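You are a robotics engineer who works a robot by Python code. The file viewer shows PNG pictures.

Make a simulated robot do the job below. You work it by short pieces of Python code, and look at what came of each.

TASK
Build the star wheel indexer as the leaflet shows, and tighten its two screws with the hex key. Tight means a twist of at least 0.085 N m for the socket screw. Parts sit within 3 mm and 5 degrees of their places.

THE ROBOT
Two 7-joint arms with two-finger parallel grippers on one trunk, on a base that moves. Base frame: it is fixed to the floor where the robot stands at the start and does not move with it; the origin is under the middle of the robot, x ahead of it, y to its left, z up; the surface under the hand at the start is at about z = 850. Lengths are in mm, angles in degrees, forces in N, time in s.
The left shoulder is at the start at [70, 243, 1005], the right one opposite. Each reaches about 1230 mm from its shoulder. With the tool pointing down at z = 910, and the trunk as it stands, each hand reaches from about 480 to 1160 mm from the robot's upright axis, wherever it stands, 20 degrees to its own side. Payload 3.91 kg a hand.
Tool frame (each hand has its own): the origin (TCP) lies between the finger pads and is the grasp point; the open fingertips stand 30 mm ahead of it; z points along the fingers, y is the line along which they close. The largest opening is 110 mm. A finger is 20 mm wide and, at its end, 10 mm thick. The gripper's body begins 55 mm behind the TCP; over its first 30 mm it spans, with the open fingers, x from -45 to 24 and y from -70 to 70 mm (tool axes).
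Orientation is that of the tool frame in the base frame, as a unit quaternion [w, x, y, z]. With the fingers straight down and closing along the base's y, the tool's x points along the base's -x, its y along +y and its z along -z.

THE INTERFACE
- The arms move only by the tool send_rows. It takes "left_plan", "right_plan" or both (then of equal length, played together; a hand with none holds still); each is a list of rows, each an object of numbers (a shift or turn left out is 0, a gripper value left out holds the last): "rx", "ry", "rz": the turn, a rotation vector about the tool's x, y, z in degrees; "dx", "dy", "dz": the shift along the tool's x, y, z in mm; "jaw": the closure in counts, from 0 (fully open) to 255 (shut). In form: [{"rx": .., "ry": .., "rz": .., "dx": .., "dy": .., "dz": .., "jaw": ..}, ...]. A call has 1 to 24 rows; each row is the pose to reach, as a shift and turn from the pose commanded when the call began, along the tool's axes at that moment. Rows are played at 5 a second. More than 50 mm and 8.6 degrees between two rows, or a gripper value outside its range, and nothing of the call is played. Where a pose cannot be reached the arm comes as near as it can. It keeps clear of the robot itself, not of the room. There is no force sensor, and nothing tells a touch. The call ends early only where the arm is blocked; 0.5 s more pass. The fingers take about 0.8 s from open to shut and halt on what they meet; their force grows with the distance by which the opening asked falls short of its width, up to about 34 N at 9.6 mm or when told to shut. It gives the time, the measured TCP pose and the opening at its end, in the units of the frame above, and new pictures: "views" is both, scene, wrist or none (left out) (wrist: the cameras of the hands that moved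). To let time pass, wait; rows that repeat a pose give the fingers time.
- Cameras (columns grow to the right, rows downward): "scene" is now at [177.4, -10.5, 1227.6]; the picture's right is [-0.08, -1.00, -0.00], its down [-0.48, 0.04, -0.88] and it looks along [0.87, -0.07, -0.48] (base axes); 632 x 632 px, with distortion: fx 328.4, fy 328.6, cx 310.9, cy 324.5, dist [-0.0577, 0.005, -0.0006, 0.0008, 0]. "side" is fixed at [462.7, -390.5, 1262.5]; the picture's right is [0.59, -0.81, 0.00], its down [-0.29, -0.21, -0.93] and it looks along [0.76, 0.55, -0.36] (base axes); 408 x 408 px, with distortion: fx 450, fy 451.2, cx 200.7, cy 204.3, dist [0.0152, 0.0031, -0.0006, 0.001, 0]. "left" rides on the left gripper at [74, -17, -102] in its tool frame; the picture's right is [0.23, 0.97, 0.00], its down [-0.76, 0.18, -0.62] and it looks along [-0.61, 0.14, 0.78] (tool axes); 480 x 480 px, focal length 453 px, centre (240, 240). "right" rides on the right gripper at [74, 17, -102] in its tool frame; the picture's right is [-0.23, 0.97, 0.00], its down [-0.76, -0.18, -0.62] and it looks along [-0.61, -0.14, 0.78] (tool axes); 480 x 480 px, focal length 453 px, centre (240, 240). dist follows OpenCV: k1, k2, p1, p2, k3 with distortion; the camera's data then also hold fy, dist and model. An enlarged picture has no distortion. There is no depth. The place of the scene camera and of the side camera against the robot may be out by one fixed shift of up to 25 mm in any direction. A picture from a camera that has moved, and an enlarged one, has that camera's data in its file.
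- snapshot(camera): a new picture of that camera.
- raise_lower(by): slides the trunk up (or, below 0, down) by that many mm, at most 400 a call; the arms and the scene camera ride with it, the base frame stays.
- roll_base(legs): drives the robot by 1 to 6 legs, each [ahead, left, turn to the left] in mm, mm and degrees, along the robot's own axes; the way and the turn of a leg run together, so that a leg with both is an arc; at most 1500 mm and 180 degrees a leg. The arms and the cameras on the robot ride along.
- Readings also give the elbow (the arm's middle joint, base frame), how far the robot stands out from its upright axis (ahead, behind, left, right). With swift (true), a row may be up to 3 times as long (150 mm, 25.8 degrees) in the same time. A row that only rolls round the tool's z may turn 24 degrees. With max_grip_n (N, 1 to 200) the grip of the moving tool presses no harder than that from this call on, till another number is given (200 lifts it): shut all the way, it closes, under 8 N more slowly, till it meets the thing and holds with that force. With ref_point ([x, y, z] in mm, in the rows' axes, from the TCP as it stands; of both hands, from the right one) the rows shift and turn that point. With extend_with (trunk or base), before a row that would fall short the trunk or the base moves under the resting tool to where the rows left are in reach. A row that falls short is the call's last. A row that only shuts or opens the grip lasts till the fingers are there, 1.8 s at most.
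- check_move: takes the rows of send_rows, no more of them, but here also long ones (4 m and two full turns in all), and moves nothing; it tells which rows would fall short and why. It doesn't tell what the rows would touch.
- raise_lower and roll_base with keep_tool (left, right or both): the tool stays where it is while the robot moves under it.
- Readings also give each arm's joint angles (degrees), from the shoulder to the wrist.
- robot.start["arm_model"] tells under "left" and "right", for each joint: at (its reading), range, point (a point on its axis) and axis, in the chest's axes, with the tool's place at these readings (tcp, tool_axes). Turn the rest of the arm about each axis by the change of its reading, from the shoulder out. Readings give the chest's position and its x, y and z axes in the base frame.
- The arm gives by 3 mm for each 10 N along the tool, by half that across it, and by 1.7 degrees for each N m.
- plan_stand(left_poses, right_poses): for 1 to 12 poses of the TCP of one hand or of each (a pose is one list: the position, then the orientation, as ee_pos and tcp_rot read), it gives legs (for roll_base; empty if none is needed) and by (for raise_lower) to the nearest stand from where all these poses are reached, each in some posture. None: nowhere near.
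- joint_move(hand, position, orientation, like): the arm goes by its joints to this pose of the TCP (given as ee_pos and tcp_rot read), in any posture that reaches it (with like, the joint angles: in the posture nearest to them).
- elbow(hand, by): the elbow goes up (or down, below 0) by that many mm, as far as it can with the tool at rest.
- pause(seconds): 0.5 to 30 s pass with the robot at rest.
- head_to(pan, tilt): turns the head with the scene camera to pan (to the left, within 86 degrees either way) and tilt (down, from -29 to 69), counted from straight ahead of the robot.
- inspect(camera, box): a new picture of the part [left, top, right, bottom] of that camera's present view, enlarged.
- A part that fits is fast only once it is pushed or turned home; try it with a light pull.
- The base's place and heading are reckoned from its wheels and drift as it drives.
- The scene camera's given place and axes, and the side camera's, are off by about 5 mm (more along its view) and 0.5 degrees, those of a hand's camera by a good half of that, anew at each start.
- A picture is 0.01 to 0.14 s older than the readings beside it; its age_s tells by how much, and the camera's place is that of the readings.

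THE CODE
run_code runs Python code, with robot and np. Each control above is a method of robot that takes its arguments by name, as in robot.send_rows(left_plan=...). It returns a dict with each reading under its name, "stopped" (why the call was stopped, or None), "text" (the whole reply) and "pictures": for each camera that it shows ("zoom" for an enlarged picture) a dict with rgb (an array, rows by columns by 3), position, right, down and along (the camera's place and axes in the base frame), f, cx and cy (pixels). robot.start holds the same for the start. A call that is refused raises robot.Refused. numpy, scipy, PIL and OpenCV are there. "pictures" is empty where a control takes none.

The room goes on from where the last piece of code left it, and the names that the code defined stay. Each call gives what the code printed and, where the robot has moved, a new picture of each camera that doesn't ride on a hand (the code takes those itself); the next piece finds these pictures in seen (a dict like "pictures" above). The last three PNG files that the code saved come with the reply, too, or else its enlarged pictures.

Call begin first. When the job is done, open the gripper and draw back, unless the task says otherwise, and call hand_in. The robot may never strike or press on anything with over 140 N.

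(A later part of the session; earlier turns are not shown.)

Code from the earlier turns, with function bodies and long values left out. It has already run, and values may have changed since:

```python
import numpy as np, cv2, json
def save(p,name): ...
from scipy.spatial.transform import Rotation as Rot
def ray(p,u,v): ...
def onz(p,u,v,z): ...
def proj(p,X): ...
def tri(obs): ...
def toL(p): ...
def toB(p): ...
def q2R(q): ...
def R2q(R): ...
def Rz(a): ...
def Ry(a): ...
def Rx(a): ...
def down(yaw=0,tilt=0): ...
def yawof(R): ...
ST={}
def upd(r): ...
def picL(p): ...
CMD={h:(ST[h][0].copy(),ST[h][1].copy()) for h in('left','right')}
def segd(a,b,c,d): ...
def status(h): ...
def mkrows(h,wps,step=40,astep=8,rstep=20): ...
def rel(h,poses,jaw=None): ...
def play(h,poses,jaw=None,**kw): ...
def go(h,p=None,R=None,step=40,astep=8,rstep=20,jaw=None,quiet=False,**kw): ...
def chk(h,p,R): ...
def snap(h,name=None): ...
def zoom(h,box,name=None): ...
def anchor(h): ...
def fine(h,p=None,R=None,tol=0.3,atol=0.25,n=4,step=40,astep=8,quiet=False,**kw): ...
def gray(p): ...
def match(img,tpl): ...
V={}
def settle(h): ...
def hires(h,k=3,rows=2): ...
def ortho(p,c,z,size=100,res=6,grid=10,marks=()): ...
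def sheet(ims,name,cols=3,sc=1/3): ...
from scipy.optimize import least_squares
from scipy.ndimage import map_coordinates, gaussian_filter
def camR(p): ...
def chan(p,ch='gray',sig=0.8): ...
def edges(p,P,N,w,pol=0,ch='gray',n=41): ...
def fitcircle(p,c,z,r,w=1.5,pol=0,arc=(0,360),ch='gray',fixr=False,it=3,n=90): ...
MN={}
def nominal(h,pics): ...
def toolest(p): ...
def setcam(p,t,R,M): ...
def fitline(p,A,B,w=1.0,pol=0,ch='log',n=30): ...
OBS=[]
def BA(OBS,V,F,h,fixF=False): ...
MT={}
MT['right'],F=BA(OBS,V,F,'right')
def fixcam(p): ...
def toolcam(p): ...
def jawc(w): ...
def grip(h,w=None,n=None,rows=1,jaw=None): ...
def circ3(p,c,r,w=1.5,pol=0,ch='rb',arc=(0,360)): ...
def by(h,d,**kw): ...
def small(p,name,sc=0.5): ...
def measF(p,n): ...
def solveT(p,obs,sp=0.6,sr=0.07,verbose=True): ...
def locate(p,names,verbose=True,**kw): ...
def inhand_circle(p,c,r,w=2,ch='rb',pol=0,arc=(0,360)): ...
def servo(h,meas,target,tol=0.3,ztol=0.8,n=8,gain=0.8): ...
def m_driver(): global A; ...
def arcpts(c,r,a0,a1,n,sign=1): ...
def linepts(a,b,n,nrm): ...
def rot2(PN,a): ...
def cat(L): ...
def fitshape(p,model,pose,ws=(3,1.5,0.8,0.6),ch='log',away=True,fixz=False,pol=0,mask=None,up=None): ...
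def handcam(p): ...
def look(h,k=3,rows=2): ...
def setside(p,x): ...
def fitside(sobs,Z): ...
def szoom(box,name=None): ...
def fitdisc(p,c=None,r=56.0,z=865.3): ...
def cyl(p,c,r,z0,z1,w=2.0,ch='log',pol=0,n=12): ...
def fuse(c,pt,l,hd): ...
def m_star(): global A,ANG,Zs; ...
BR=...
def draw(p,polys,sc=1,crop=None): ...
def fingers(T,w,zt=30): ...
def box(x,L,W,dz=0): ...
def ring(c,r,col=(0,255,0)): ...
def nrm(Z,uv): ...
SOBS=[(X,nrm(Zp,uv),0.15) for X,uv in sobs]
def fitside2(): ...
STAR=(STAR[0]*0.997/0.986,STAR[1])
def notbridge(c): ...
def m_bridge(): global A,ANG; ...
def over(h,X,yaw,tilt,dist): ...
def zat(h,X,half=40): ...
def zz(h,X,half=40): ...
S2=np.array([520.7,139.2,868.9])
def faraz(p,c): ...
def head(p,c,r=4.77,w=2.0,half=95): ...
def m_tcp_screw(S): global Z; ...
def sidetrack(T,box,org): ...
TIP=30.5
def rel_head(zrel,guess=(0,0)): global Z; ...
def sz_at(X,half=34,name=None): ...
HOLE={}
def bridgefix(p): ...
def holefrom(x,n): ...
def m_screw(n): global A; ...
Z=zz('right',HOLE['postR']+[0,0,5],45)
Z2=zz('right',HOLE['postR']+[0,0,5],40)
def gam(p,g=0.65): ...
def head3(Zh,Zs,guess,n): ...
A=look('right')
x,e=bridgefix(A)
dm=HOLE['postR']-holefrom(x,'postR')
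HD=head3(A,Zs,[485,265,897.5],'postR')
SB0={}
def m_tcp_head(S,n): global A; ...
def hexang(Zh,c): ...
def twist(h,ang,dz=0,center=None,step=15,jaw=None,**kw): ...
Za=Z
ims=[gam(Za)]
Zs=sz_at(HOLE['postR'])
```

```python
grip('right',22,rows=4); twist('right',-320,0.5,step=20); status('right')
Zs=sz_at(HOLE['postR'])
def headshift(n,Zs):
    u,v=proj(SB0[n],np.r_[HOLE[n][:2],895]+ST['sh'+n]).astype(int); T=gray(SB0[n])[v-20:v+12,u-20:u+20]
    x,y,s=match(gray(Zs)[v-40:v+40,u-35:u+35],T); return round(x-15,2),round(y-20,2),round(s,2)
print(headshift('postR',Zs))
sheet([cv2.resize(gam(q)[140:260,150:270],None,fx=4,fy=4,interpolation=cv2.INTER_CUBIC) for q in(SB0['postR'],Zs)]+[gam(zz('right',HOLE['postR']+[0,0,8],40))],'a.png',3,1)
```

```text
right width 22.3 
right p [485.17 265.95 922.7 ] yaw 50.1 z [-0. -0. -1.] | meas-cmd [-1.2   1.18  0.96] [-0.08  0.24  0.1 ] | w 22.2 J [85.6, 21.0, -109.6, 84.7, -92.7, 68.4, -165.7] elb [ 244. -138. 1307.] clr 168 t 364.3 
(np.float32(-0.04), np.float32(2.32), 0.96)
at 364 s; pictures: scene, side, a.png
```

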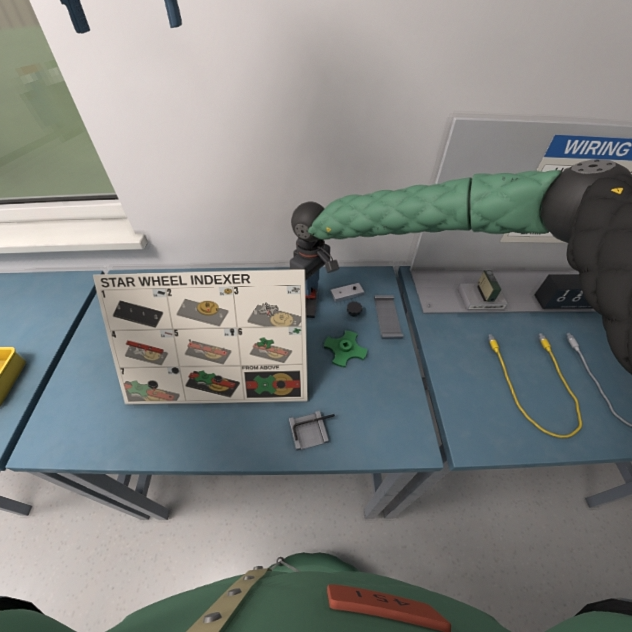

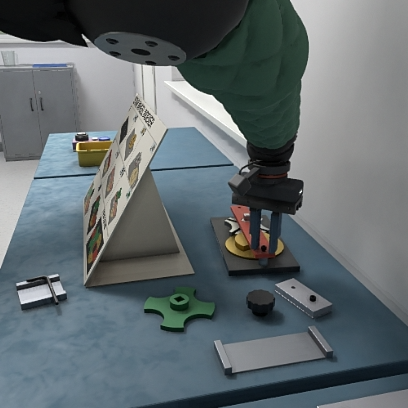

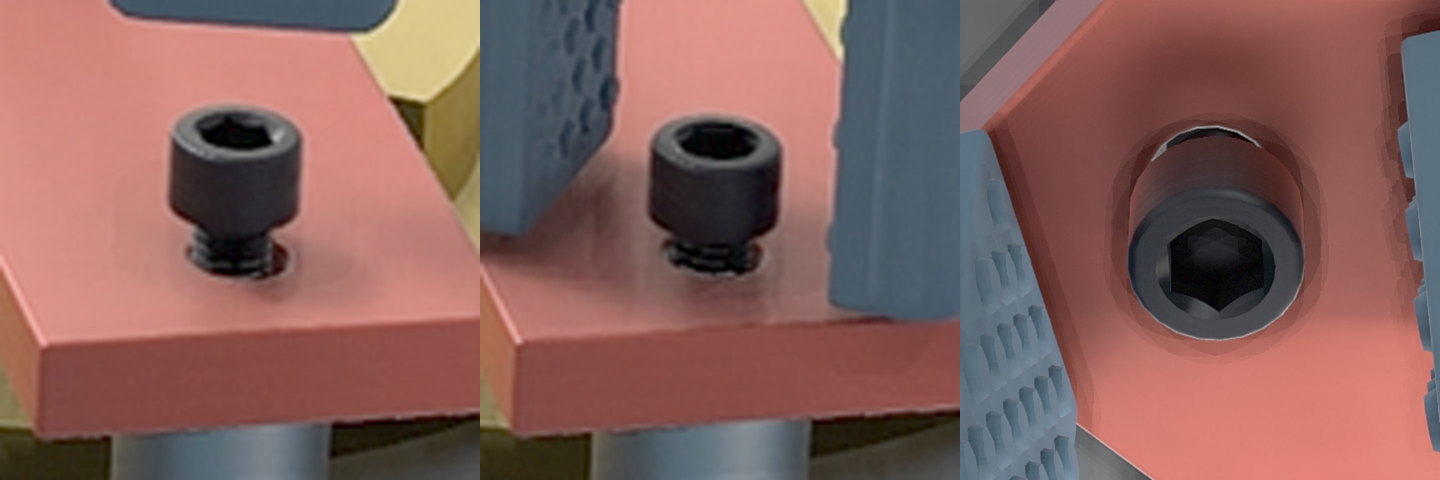

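```python
def m_tcp_head(S):
    global Z
    settle('right'); Z=zz('right',S,60); t=Z['T'][0]
    c,e=head(Z,S,w=3.0); c,e=head(Z,c,w=1.0)
    if e>0.1: print('   poor head fit',c,e)
    return t+(S-c)
HTOP={'postR':897.4}; HXY={'postR':np.array([485.3,265.4])}
def stroke(n,ang=320,force=10,yaw0=50):
    S=np.r_[HXY[n],HTOP[n]]
    servo('right',lambda:m_tcp_head(S),[S[0],S[1],S[2]+TIP-5.0],tol=0.45,ztol=0.8,n=5)
    grip('right',13,n=8); grip('right',0,n=force,rows=6)
    by('right',[0,0,-0.5],quiet=True)
    twist('right',ang,-ang/360,step=8); status('right')
    grip('right',22,rows=4); twist('right',-ang,0.5,step=20)
    global Zs
    Zs=sz_at(HOLE[n]); hs=headshift(n,Zs); print('head shift px',hs)
    sheet([cv2.resize(gam(q)[140:260,145:265],None,fx=4,fy=4,interpolation=cv2.INTER_CUBIC) for q in(Zs,)]+[gam(zz('right',HOLE[n]+[0,0,8],40))],'a.png',2,1)
    return hs
HTOP['postR']=897.4-0.75
hs=stroke('postR')
```

```text
poor head fit [483.01 263.16 896.65] 0.194
0 at [487.4  268.28 922.74] err [-2.1  -2.88 -0.59] cmd [486.38 264.77 921.74]
   poor head fit [483.58 263.72 896.65] 0.244
1 at [485.92 265.19 921.89] err [-0.62  0.21  0.26] cmd [484.28 261.9  921.15]
   poor head fit [483.57 263.68 896.65] 0.211
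2 at [485.88 265.14 921.89] err [-0.58  0.26  0.26] cmd [483.78 262.06 921.15]
   poor head fit [483.18 263.3  896.65] 0.202
3 at [485.3  265.23 921.77] err [0.   0.17 0.38] cmd [483.32 262.27 921.15]
right width 12.8 
right width 9.0 
right p [484.22 264.17 921.8 ] yaw 90.0 z [ 0.01  0.01 -1.  ] | meas-cmd [0.89 1.9  2.03] [ 0.38 -0.55  0.02] | w 8.9 J [82.0, 22.6, -104.0, 85.7, -97.4, 71.7, 154.7] elb [ 231. -151. 1275.] clr 166 t 379.5 
right width 21.6 
head shift px (np.float32(-0.25), np.float32(4.93), 0.97)
at 384 s; pictures: scene, side, a.png
```

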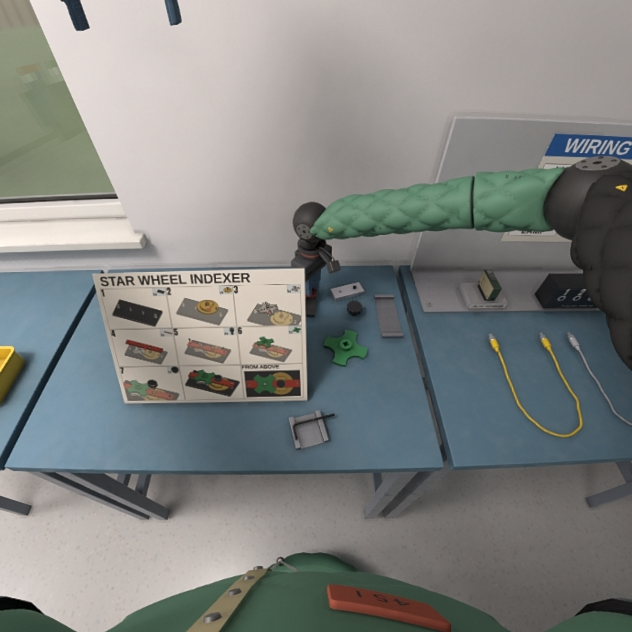

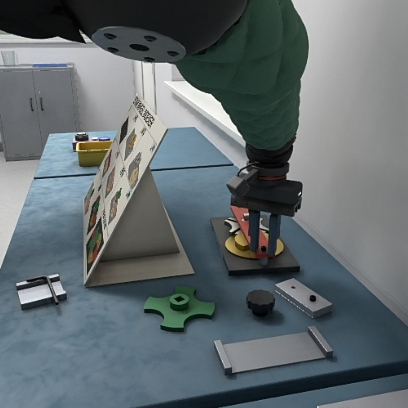

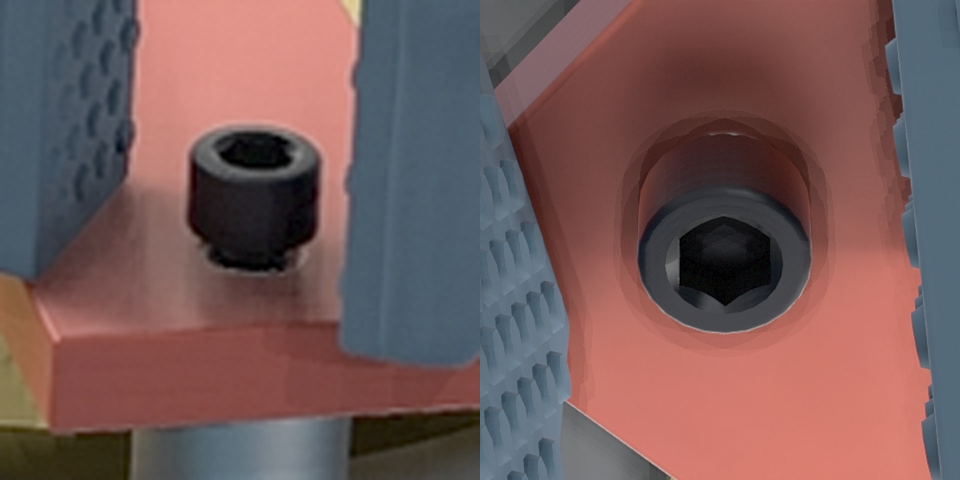

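```python
def head(p,c,r=4.77,w=3.0,half=100,ch='rg'):
    c=np.array(c,float); a0=faraz(p,c); a=np.radians(np.linspace(a0-half,a0+half,50)); N=np.stack([np.cos(a),np.sin(a),0*a],1); g=chan(p,ch,1.2)
    s=np.arange(-w,w+.01,0.15); C=np.stack(np.meshgrid(s,s,[0.],indexing='ij'),-1).reshape(-1,3)+c
    def I(rr):
        uv=proj(p,(C[:,None]+rr*N[None]).reshape(-1,3))-0.5; return map_coordinates(g,[uv[:,1],uv[:,0]],order=1,mode='nearest').reshape(len(C),-1)
    sc=(I(r+0.3)-I(r-0.3)).mean(1); c=C[sc.argmax()]
    cc,_,e=fitcircle(p,c,c[2],r,0.6,+1,(a0-half,a0+half),ch,fixr=True,it=2,n=60); return cc,e
HTOP['postR']=897.4-1.6
hs=stroke('postR')
```

```text
0 at [482.67 263.55 920.42] err [2.63 1.85 0.88] cmd [483.32 262.27 920.27]
1 at [485.3  265.81 920.01] err [-0.   -0.41  1.29] cmd [485.95 264.13 921.15]
2 at [485.47 265.73 920.43] err [-0.17 -0.33  0.87] cmd [485.94 263.8  922.18]
3 at [485.05 264.89 922.04] err [ 0.25  0.51 -0.74] cmd [485.81 263.53 922.87]
4 at [484.78 264.39 922.28] err [ 0.52  1.01 -0.98] cmd [486.01 263.94 922.28]
right width 13.0 
right width 8.5 
right p [484.48 265.07 921.4 ] yaw 90.0 z [-0.   -0.01 -1.  ] | meas-cmd [-1.94  0.33  1.29] [-0.36  0.04  0.02] | w 8.5 J [82.7, 22.0, -104.9, 84.9, -96.0, 71.9, 154.3] elb [ 233. -147. 1277.] clr 166 t 401.1 
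right width 22.0 
head shift px (np.float32(-0.25), np.float32(7.55), 0.94)
at 406 s; pictures: scene, side, a.png
```

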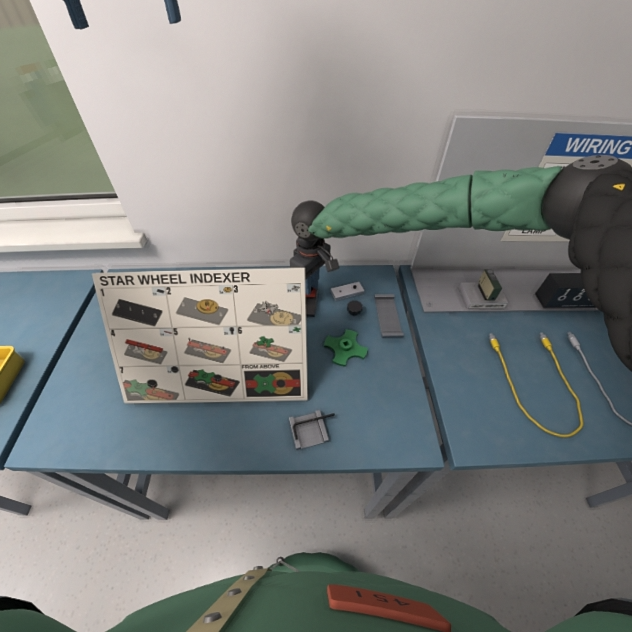

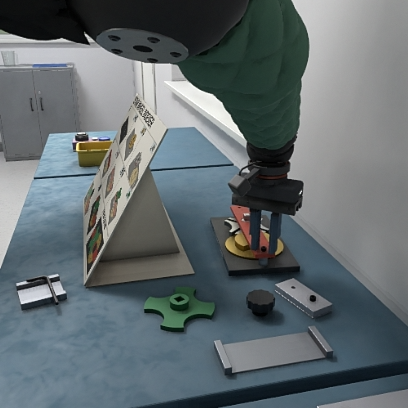

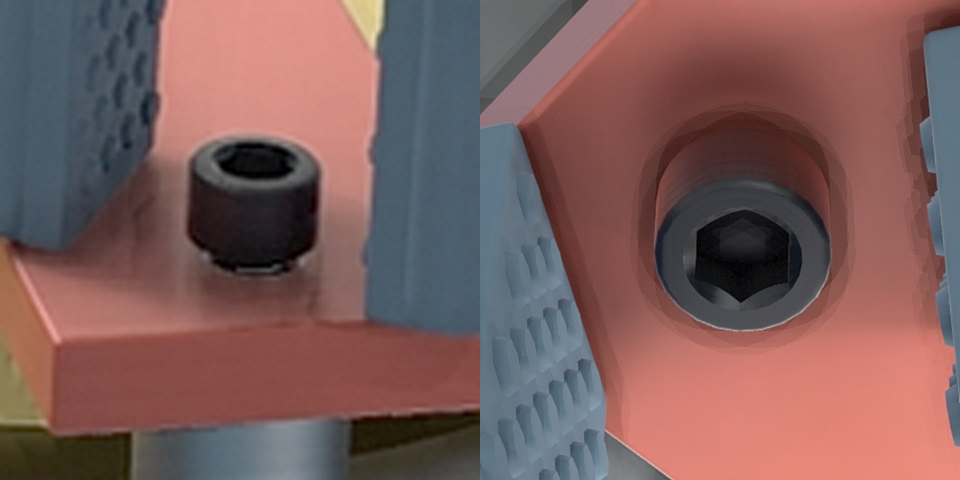

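```python
HTOP['postR']=897.4-2.45
hs=stroke('postR')
HTOP['postR']=897.4-hs[1]/3.1
by('right',[0,0,60],step=15)
```

```text
0 at [485.62 266.12 920.54] err [-0.32 -0.72 -0.09] cmd [486.42 264.75 920.61]
1 at [485.46 266.02 920.83] err [-0.16 -0.62 -0.38] cmd [486.17 264.17 920.61]
2 at [484.9  265.29 920.63] err [ 0.4   0.11 -0.18] cmd [486.04 263.68 920.61]
right width 12.5 
right width 8.9 
right p [485.06 265.18 920.6 ] yaw 90.2 z [-0.  0. -1.] | meas-cmd [-0.98  1.5   1.38] [0.05 0.1  0.17] | w 8.4 J [82.5, 22.1, -104.8, 84.9, -96.1, 71.6, 154.0] elb [ 233. -146. 1281.] clr 167 t 420.0 
right width 22.0 
head shift px (np.float32(-0.47), np.float32(10.11), 0.95)
right p [485.02 264.62 980.5 ] yaw 49.8 z [-0.  0. -1.] | meas-cmd [-1.02  0.94  0.78] [ 0.08  0.08 -0.24] | w 21.9 J [90.4, 22.3, -109.0, 87.9, -89.4, 70.9, -164.8] elb [ 238. -147. 1341.] clr 182 t 425.9
at 426 s; pictures: scene, side, a.png
```

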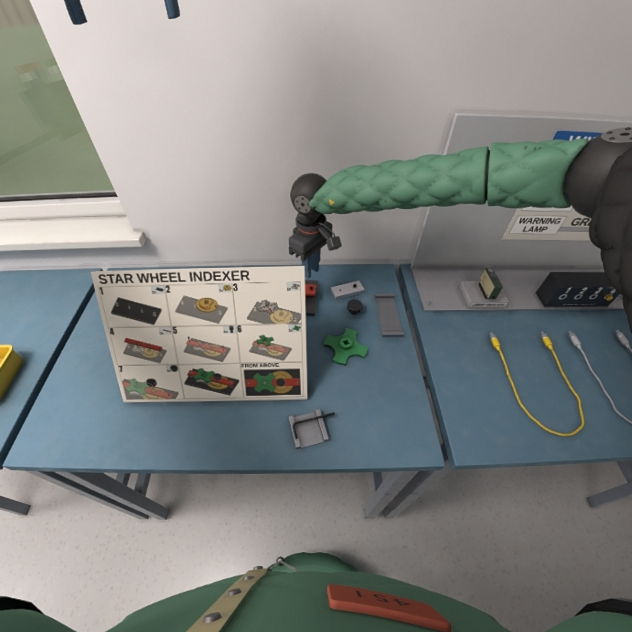

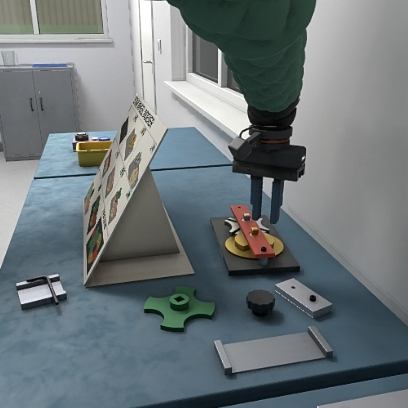

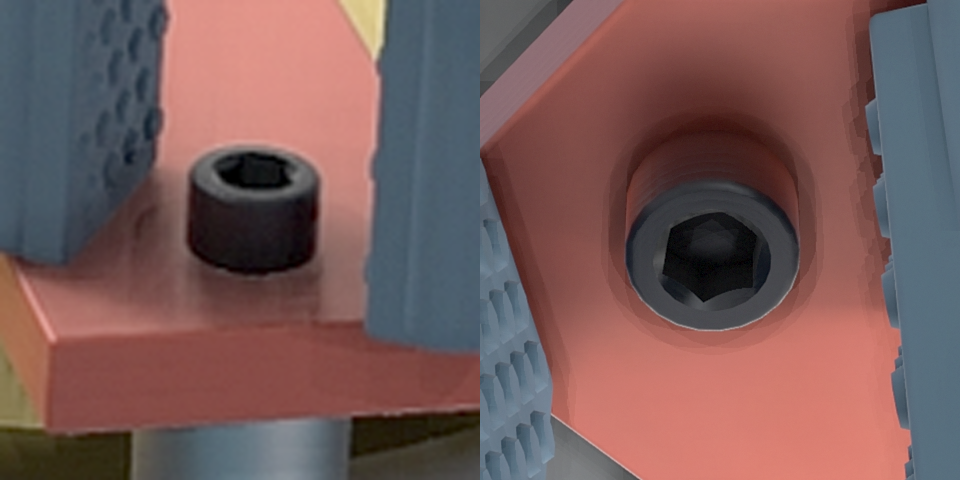

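```python
grip('right',70)
X=HOLE['postL']; p,R=over('right',X,-90,20,200)
go('right',p+[0,0,30],R,quiet=True); go('right',p,R); Zq=zat('right',X); 
c,r,e=fitcircle(Zq,X,887.2,3.6,2,+1,ch='rg'); print(c,r,e, Zq['position'])
save(ortho({**Zq,'rgb':gam(Zq)},c,887.2,16,25,1),'a.png')
go('right',[515,200,1000],down(0,0),quiet=True); grip('right',24)
go('right',[S2[0],S2[1],920],step=20)
def m_tcp_screw(S):
    global Z
    settle('right'); Z=zz('right',S,60); c,e=head(Z,S,ch='log'); t=Z['T'][0]
    if e>0.1: print('   poor',c,e)
    return t+(S-c)
servo('right',lambda:m_tcp_screw(S2),[S2[0],S2[1],902],tol=0.7,n=3)
servo('right',lambda:m_tcp_screw(S2),[S2[0],S2[1],894.3],tol=0.3,ztol=0.6,n=8)
save(Z,'b.png')
```

```text
right width 69.9 
right p [487.5  435.97 963.8 ] yaw -89.8 z [-0.01  0.34 -0.94] | meas-cmd [-0.43  0.01 -0.57] [-0.16  0.25  0.25] | w 69.9 J [88.0, 12.0, -108.3, 80.1, -79.7, 52.8, -26.9] elb [ 262.  -51. 1314.] clr 145 t 431.8 
[506.37 473.31 887.2 ] 3.6 0.013 [ 507.32  473.36 1085.67]
right width 25.1 
right p [522.66 139.83 921.  ] yaw 0.2 z [-0. -0. -1.] | meas-cmd [1.96 0.63 1.  ] [-0.15  0.07  0.17] | w 25.1 J [89.1, 29.2, -113.3, 84.2, -88.9, 66.1, -125.6] elb [ 212. -211. 1320.] clr 260 t 440.3 
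0 at [521.46 140.36 921.14] err [ -0.76  -1.16 -19.14] cmd [520.7 139.2 920. ]
1 at [519.82 139.86 901.27] err [ 0.88 -0.66  0.73] cmd [519.94 138.04 900.86]
2 at [520.84 139.47 901.93] err [-0.14 -0.27  0.07] cmd [520.65 137.51 901.45]
0 at [520.84 139.45 901.88] err [-0.14 -0.25 -7.58] cmd [520.65 137.51 901.45]
1 at [520.44 139.12 894.02] err [0.26 0.08 0.28] cmd [520.51 137.26 893.87]
at 445 s; pictures: scene, side, a.png, b.png
```

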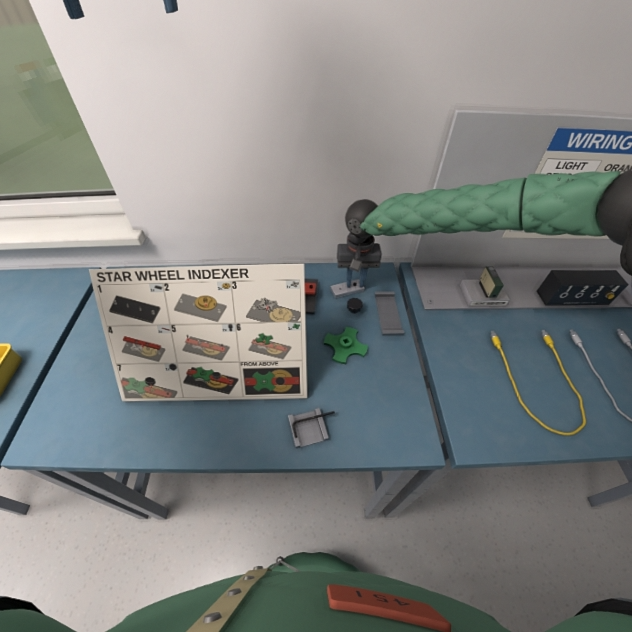

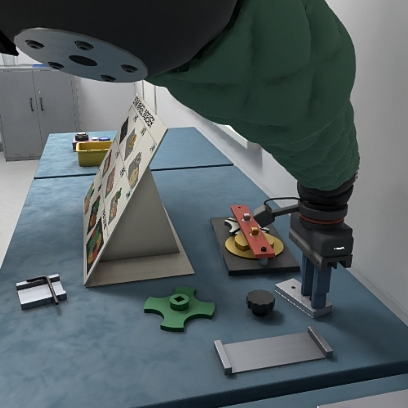

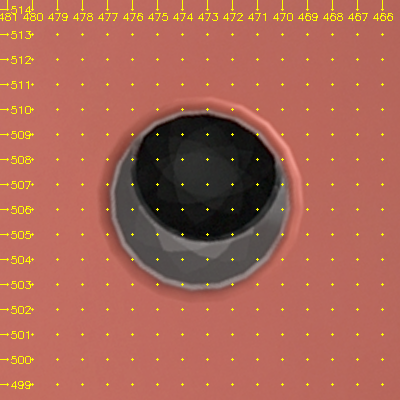

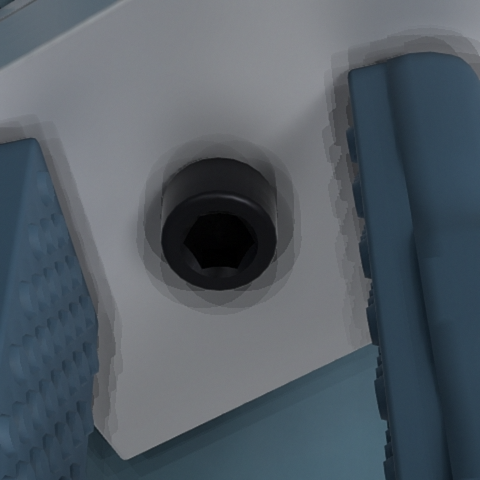

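```python
grip('right',12,n=7); grip('right',0,n=7,rows=5); grip('right',0,n=25,rows=2)
by('right',[0,0,6],step=2,quiet=True); by('right',[0,0,12],step=4,quiet=True); by('right',[0,0,32],step=15,quiet=True)
go('right',[480,120,1000],quiet=True); go('right',[300,-60,1180],down(-13.4,0),quiet=True)
SZ2=[]
for y in(-13.4,-103.4):
    go('right',None,down(y,0),quiet=True); settle('right'); SZ2.append(sz_at([300,-60,1150]))
status('right')
sheet([cv2.resize(gam(Zq)[130:330,110:300],None,fx=2.5,fy=2.5,interpolation=cv2.INTER_CUBIC) for Zq in SZ2],'a.png',2,1)
```

```text
right width 12.9 
right width 9.3 
right width 9.2 
right p [ 298.77  -58.65 1178.9 ] yaw -103.1 z [-0.  0. -1.] | meas-cmd [-1.23  1.35 -1.1 ] [0.12 0.2  0.28] | w 8.8 J [114.4, 63.7, -114.5, 122.1, -82.5, 82.2, -21.8] elb [ -24. -445. 1438.] clr 423 t 459.1
at 459 s; pictures: scene, side, a.png
```

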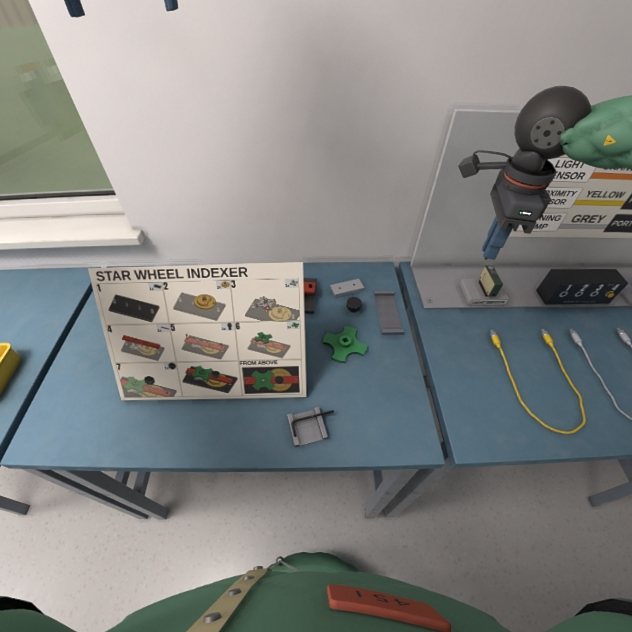

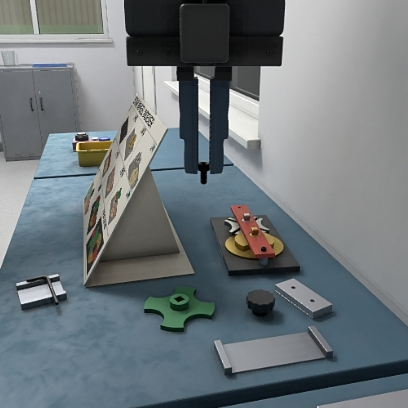

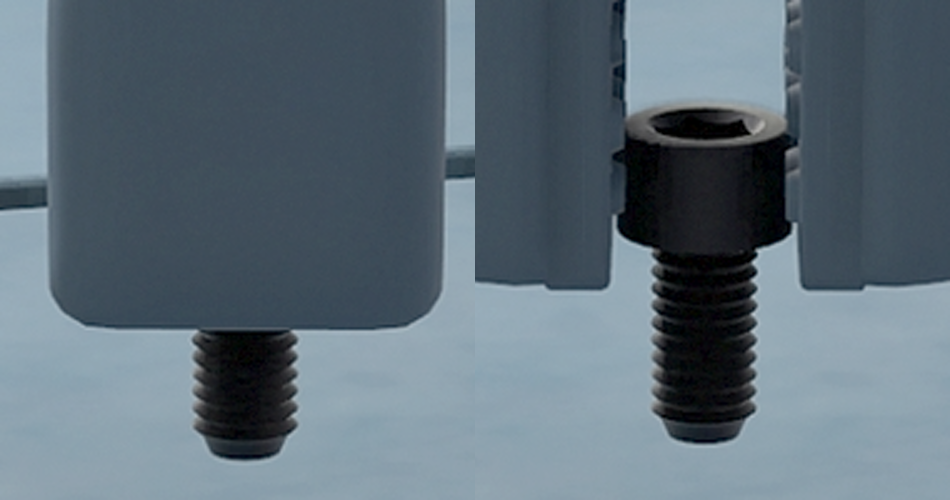

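```python
TIPT=np.array([0,0,41.6]); HOLE['postL']=np.r_[F['postL'][:2]-[1.25,-0.3],887.2]
R=down(-96,0)
go('right',[470,100,1030],R,quiet=True); go('right',[505,473,1000],quiet=True)
go('right',[505.2,473.2,897+41.6],step=12)
def m_screwL():
    global Z,Zs
    settle('right'); Z=zz('right',HOLE['postL'],60); t,R=Z['T']
    a=faraz(Z,HOLE['postL'])+180
    h,r,e=fitcircle(Z,HOLE['postL'],887.2,3.6,2.5,+1,(a-100,a+100),'rg',fixr=True,it=4)
    c=t+R@TIPT+(HOLE['postL']-h); print('   hole',h,e); return c
print(m_screwL()); Zs=sz_at(HOLE['postL']); sheet([gam(Z),gam(Zs)],'a.png',2,1)
```

```text
right p [504.21 474.13 938.5 ] yaw -95.8 z [ 0.  0. -1.] | meas-cmd [-0.99  0.93 -0.1 ] [ 0.2  -0.1   0.21] | w 8.8 J [88.4, 0.1, -111.7, 67.6, -83.5, 68.8, -18.1] elb [ 268.   56. 1310.] clr 131 t 466.8 
   hole [505.25 472.62 887.2 ] 0.035
[505.21 473.79 896.9 ]
at 467 s; pictures: scene, side, a.png
```

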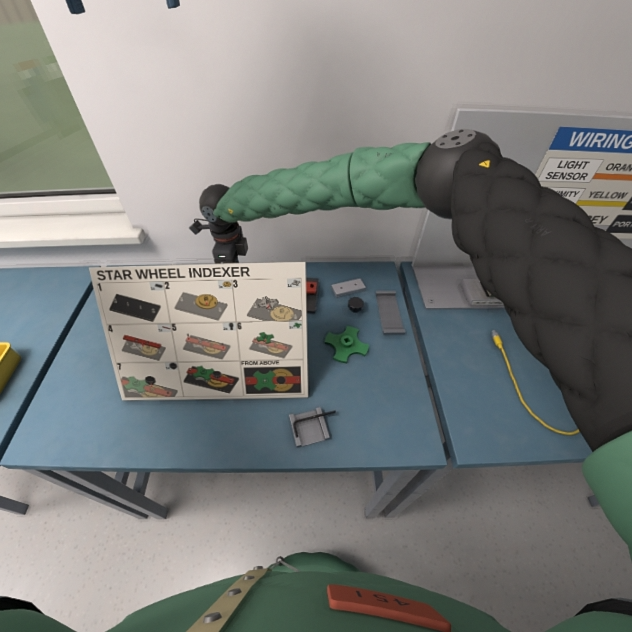

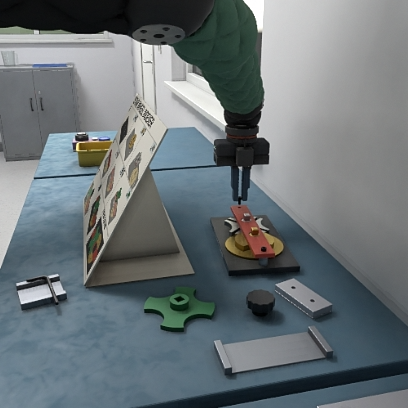

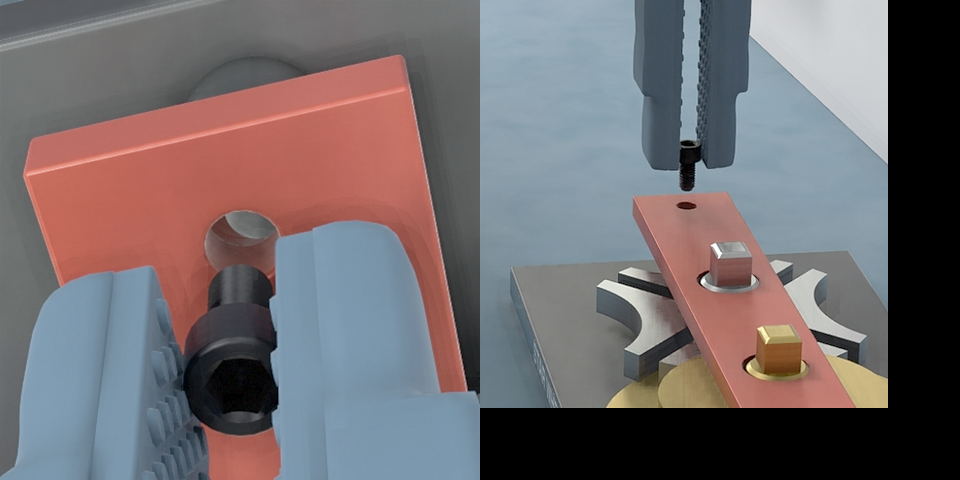

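```python
Fold={k:v.copy() for k,v in F.items()}; Mold=MT['right']
def BA2(OBS,V,F,h,mz):
    ks=sorted({o[0] for o in OBS}); ns=sorted({o[1] for o in OBS}); T0={k:toolest(V[k]) for k in ks}
    def unpack(x):
        M=(MN[h][0]+x[:3],MN[h][1]@Rot.from_rotvec(x[3:6],degrees=True).as_matrix())
        T={k:(T0[k][0]+x[6+6*i:9+6*i],Rot.from_rotvec(x[9+6*i:12+6*i],degrees=True).as_matrix()@T0[k][1]) for i,k in enumerate(ks)}
        return M,T,{n:F[n]+x[6+6*len(ks)+3*i:][:3] for i,n in enumerate(ns)}
    def f(x):
        M,T,G=unpack(x); out=[x[:3]/4,x[3:6]/0.5,[(M[0][2]-mz)/0.2]]
        tc=setcam(dict(f=1358.3,cx=720,cy=720,raw=0),np.zeros(3),np.eye(3),M)
        out.append((proj(tc,[10,55.6,30.3])-[1210,338])/4); out.append((proj(tc,[10,-55.6,30.3])-[224,547])/4)
        for i,k in enumerate(ks):
            out+= [x[6+6*i:9+6*i]/0.45,x[9+6*i:12+6*i]/0.07]; setcam(V[k],*T[k],M)
        for k,n,uv,s in OBS: out.append((proj(V[k],G[n])-uv)/s)
        return np.concatenate(out)
    s=least_squares(f,np.zeros(6+6*len(ks)+3*len(ns)),loss='soft_l1'); res=f(s.x); M,T,G=unpack(s.x); print(s.x[:6],np.sqrt(np.mean(res**2)),res[7:11]*4)
    return M,G
Mn,Fn=BA2(OBS,V,F,'right',-105.4); print(Mn[0],Mold[0])
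for n in Fn: print(n,Fn[n],Fn[n]-F[n])
```

```text
[ 3.45  1.5  -3.47 -0.14  0.23 -0.02] 0.5448986166923979 [-1.04 -2.03  0.66 -3.61]
[  77.36   18.4  -105.33] [  76.13   18.21 -103.  ]
cBL [572.26 481.04 862.01] [0.6  0.53 0.77]
cBR [547.59 243.61 863.02] [ 0.38 -0.77  0.92]
cFL [444.15 494.24 861.96] [-0.18  0.64  0.73]
cFR [419.88 256.93 861.87] [-0.33 -0.82  0.6 ]
pinL [499.43 403.52 883.42] [0.16 0.09 0.89]
pinR [492.19 333.87 883.78] [ 0.11 -0.31  0.92]
postL [506.65 473.36 880.  ] [0.21 0.48 0.81]
postR [485.03 264.15 880.49] [ 0.08 -0.71  0.82]
at 467 s; pictures: none, as the robot has not moved
```

```python
MT['right']=Mn; F=Fn; SC=np.linalg.norm(F['postL']-F['postR'])/np.linalg.norm(Fold['postL']-Fold['postR']); print(SC)
BR=(BR[0]*SC,BR[1]); STAR=(STAR[0]*SC,STAR[1]); ZB=888.05
PC=0.5*(F['postR']+F['postL'])
HOLE={'postL':np.r_[F['postL'][:2]-[1.25,-0.3],ZB],'postR':np.r_[F['postR'][:2]-[0.3,0.3],ZB]}
BPOSE=np.r_[0.5*(HOLE['postL']+HOLE['postR']),0]; d=HOLE['postL']-HOLE['postR']; BPOSE[3]=np.degrees(np.arctan2(d[1],d[0]))
def holefrom(x,n): return x[:3]+Rz(x[3])@[105.15 if n=='postL' else -105.15,0,0]
c0=0.5*(Fold['postR']+Fold['postL'])
SOBS=[(np.r_[PC[:2]+(X[:2]-c0[:2])*(SC if s<0.5 else 1),X[2]+0.85],uv,s) for X,uv,s in SOBS]; SX=fitside2()
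A=look('right'); x,e=bridgefix(A); t,R=A['T']; h=holefrom(x,'postL'); print(x,e,'tip-hole by hand',t+R@TIPT-h)
Zs=sz_at(HOLE['postL']); hs_=fitcircle(Zs,HOLE['postL'],ZB,3.6,2,+1,ch='rg',fixr=True); print(hs_); ST['shpostL']=hs_[0]-HOLE['postL']
c=t+R@TIPT-h+hs_[0]
save(draw({**Zs,'rgb':gam(Zs)},[ring(c,2),ring(c+[0,0,17.3],4.8),ring(hs_[0],3.6)],5,(800,600,1300,1100)),'a.png')
```

```text
1.00568534916213
[17.32 -2.98 -4.76 -0.06  0.13 -0.03] [ 0.66  1.15 -0.25  1.71 -0.2  -2.7   0.23 -0.12 -0.33  0.05 -1.23 -0.34  0.3  -0.28]
[495.26 368.51 888.    84.49] (0.146, 34, 62) tip-hole by hand [-0.01  0.06  8.84]
(array([504.7 , 472.37, 888.05]), 3.6, 0.321)
at 468 s; pictures: scene, side, a.png
```

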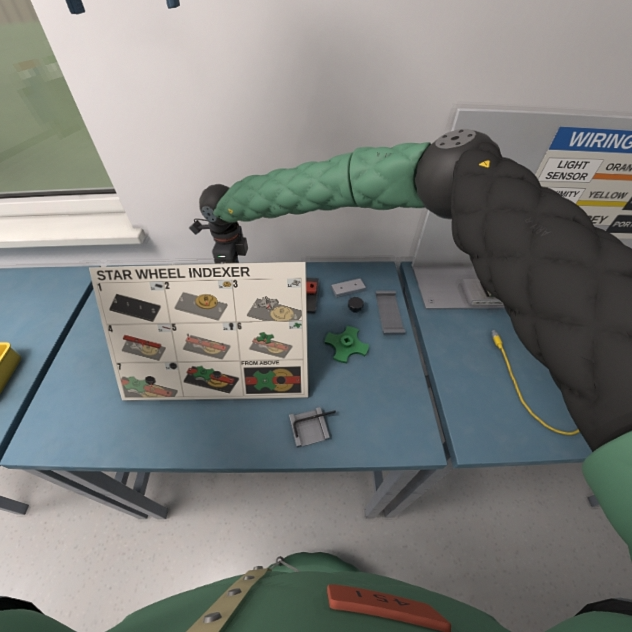

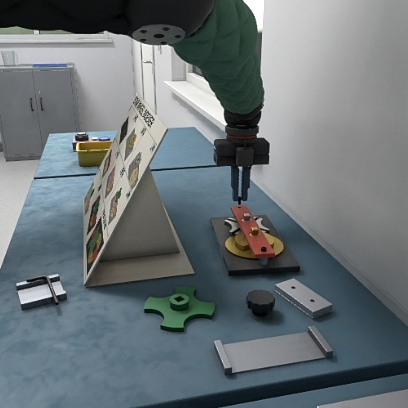

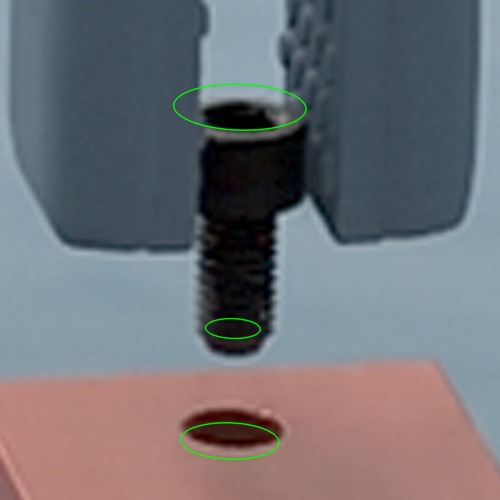

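```python
TIP=32.0
Z=zz('right',HOLE['postL'],60); hd=head(handcam(Z),np.array([0.5,0,-25.6]),w=1.5,half=60); print(hd)
TIPT=np.array([-hd[0][0],0,43.1])
ST['shpostL']=onz(Zs,(232+800.5)/5,(428+600.5)/5,ZB)-HOLE['postL']; print(ST['shpostL'])
def m_screwL():
    global Z,Zs
    settle('right'); Z=zz('right',HOLE['postL'],70); t,R=Z['T']
    x,e=fitshape(Z,BR,BPOSE,ws=(2,1,0.6),ch='rg',pol=-1,fixz=True); h=holefrom(x,'postL')
    c=t+R@TIPT+(HOLE['postL']-h); print('   hole',h,e); return c
servo('right',m_screwL,HOLE['postL']+[0,0,2.5],tol=0.35,n=6)
Za=Z; Zs=sz_at(HOLE['postL']); sheet([gam(Za),cv2.resize(gam(Zs)[120:240,145:265],None,fx=4,fy=4,interpolation=cv2.INTER_CUBIC)],'a.png',2,1)
```

```text
(array([  0.74,   0.03, -25.6 ]), 0.035)
[0.24 1.03 0.  ]
   hole [505.32 473.23 888.05] (0.04, 18, 21)
0 at [505.27 472.86 895.34] err [ 0.12  0.8  -4.79] cmd [505.2 473.2 938.6]
   hole [505.75 472.67 888.05] (0.075, 12, 21)
1 at [504.74 474.2  890.54] err [ 0.65 -0.54  0.01] cmd [505.32 474.   933.81]
   hole [505.7  472.6  888.05] (0.078, 24, 32)
2 at [505.36 474.18 890.83] err [ 0.04 -0.53 -0.28] cmd [505.85 473.57 933.81]
   hole [505.27 473.13 888.05] (0.034, 14, 21)
3 at [505.52 473.97 890.42] err [-0.13 -0.31  0.13] cmd [505.88 473.14 933.81]
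at 471 s; pictures: scene, side, a.png
```

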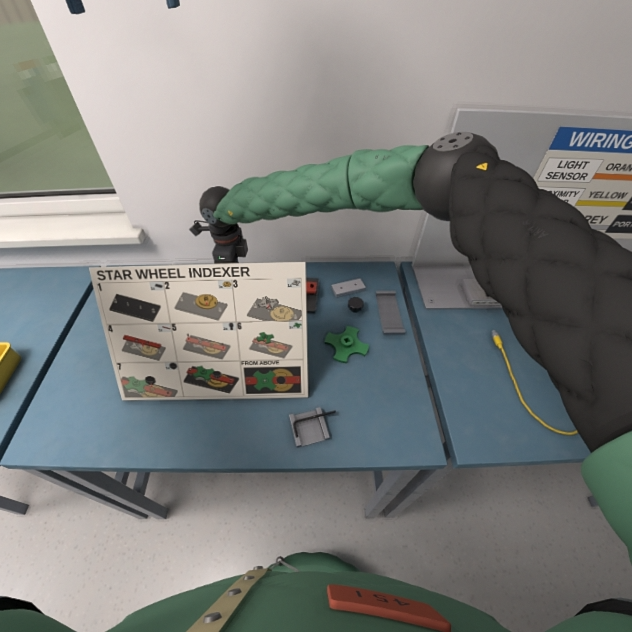

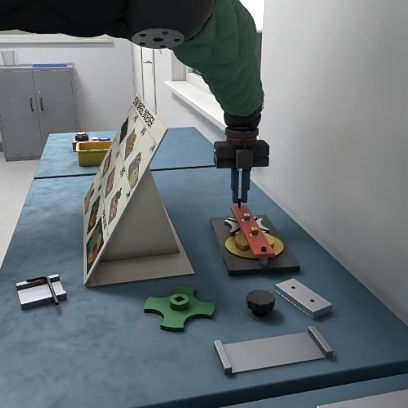

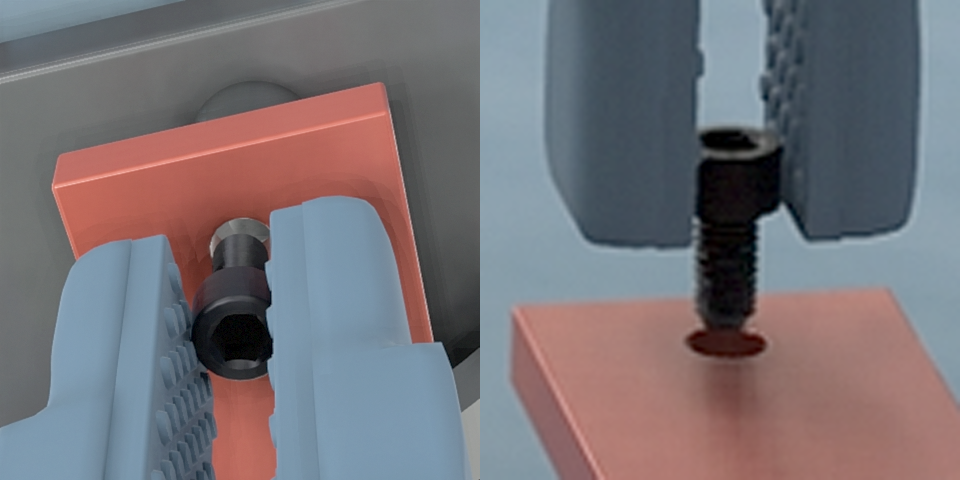

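```python
ZL0=Zs; Tcorner=gray(ZL0)[188:222,145:178].copy(); Tfing=gray(ZL0)[120:184,156:192].copy()
def trackL():
    settle('right'); Zs=sz_at(HOLE['postL']); g=gray(Zs); a=match(g[178:232,135:188],Tcorner); b=match(g[110:235,140:210],Tfing)
    return Zs,np.array([a[0]-10,a[1]-10])/2.7,np.array([(b[0]-16)/2.7,(b[1]-10)/2.5])
by('right',[0,0,-3.5],step=2,quiet=True); print(trackL()[1:])
by('right',[0,0,-3.0],step=2,quiet=True); print(trackL()[1:])
for i in range(6):
    Zs,b,f=trackL(); print('bridge',b,'finger',f,CMD['right'][0])
    if b[0]>0.8: break
    by('right',[0.6,-0.06,0],quiet=True)
Za=zz('right',HOLE['postL'],70); sheet([gam(Za),cv2.resize(gam(Zs)[120:240,145:265],None,fx=4,fy=4,interpolation=cv2.INTER_CUBIC)],'a.png',2,1)
```

```text
(array([0.3 , 0.89], dtype=float32), array([0.69, 3.89], dtype=float32))
(array([1.79, 3.7 ]), array([0.16, 6.44], dtype=float32))
bridge [1.79 3.7 ] finger [0.12 6.44] [505.88 473.14 927.31]
at 474 s; pictures: scene, side, a.png
```

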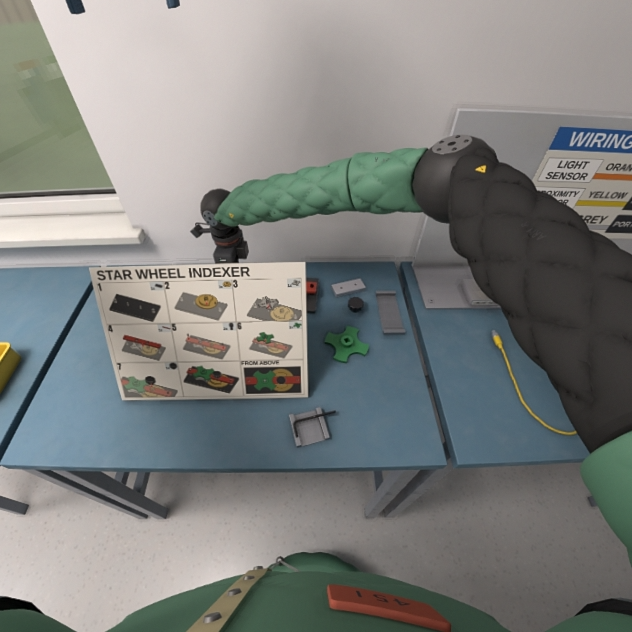

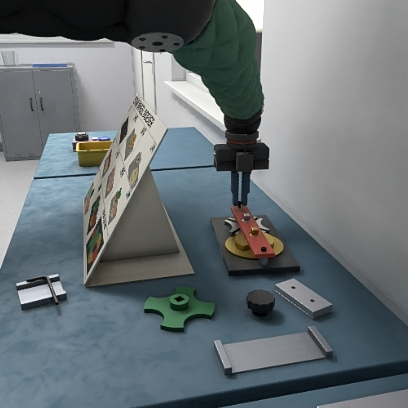

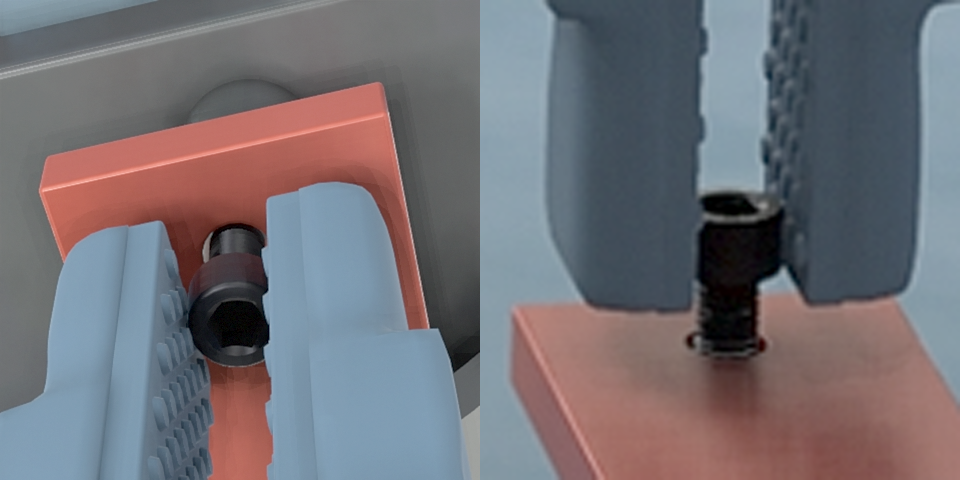

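```python
ZL1=Zs
def edgecol(Zs):
    g=chan(Zs,'rg',0.7); out=[]
    for row in range(201,212):
        d=np.gradient(g[row,140:165]); i=d.argmax(); out.append(140+i+0.5*(d[i-1]-d[i+1])/(d[i-1]-2*d[i]+d[i+1]))
    return np.mean(out)
e0=edgecol(ZL1); print(e0,edgecol(ZL0))
for i in range(7):
    by('right',[0.55,-0.06,0],quiet=True); Zs,b,f=trackL(); b=(edgecol(Zs)-e0)/2.7; print('bridge %.2f'%b,'finger',f,CMD['right'][0])
    if b>0.8: break
Za=zz('right',HOLE['postL'],70); sheet([gam(Za),cv2.resize(gam(Zs)[120:240,145:265],None,fx=4,fy=4,interpolation=cv2.INTER_CUBIC)],'a.png',2,1)
```

```text
152.60534860329196 152.60557653280821
bridge -0.00 finger [0.14 6.42] [506.43 473.08 927.31]
bridge 0.02 finger [1.28 7.2 ] [506.98 473.02 927.31]
bridge 0.01 finger [1.34 7.32] [507.53 472.96 927.31]
bridge 0.94 finger [2.49 7.14] [508.08 472.9  927.31]
at 477 s; pictures: scene, side, a.png
```

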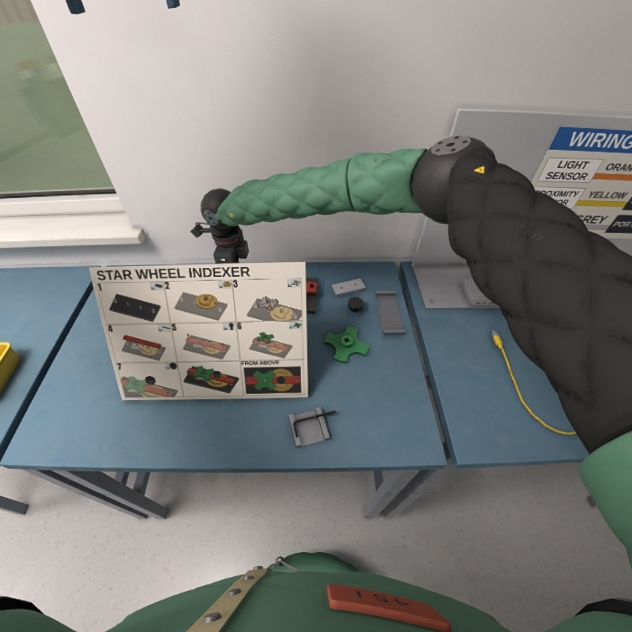

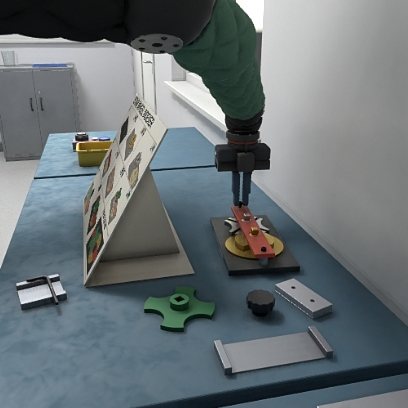

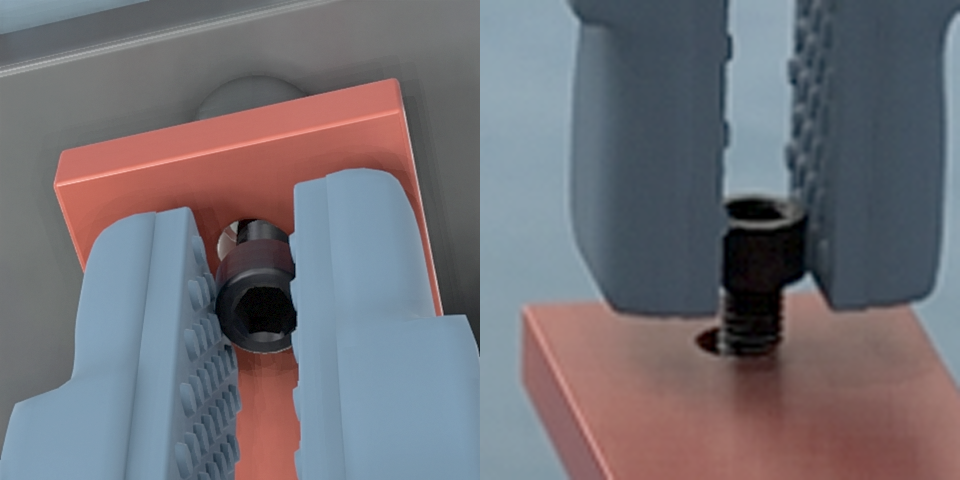

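```python
HOLE['postL']=HOLE['postL']+[0.95,-0.1,0]; BPOSE=np.r_[0.5*(HOLE['postL']+HOLE['postR']),0]; d=HOLE['postL']-HOLE['postR']; BPOSE[3]=np.degrees(np.arctan2(d[1],d[0]))
_sz=sz_at
def trackL():
    settle('right'); Zs=szoom(boxL); g=gray(Zs); b=match(g[110:235,140:210],Tfing)
    return Zs,np.array([(b[0]-16)/2.7,(b[1]-10)/2.5])
p=setside(picL(seen['side']),SX); u,v=proj(p,HOLE['postL']-[0.95,-0.1,0]); boxL=[int(u)-34,int(v)-34,int(u)+34,int(v)+34]
by('right',[-1.2,0.1,0],quiet=True)
for i in range(6):
    Zs,f=trackL(); print('finger',f,CMD['right'][0])
    if abs(f[0]-1.3)<0.45: break
    by('right',[0.7*(1.3-f[0]),0,0],quiet=True)
f0=f[1]
for i in range(5):
    by('right',[0,0,-1],quiet=True); Zs,f=trackL(); print('finger',f,CMD['right'][0],ST['right'][0])
    if (i+1)-(f[1]-f0)>1.3: break
Za=zz('right',HOLE['postL'],50)
grip('right',22,n=10,rows=4); settle('right'); Zb=zz('right',HOLE['postL']+[0,0,8],40); Zs=szoom(boxL)
sheet([gam(Za),gam(Zb),cv2.resize(gam(Zs)[120:240,145:265],None,fx=4,fy=4,interpolation=cv2.INTER_CUBIC)],'a.png',3,1)
```

```text
finger [1.22 6.93] [506.88 473.   927.31]
finger [1.43 7.95] [506.88 473.   926.31] [506.6  472.64 926.4 ]
finger [1.48 7.94] [506.88 473.   925.31] [506.67 472.56 926.3 ]
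finger [1.58 8.77] [506.88 473.   924.31] [506.45 473.57 925.3 ]
finger [ 1.47 10.02] [506.88 473.   923.31] [505.88 473.6  924.  ]
finger [ 1.45 10.05] [506.88 473.   922.31] [505.81 473.54 924.  ]
right width 21.6
at 485 s; pictures: scene, side, a.png
```

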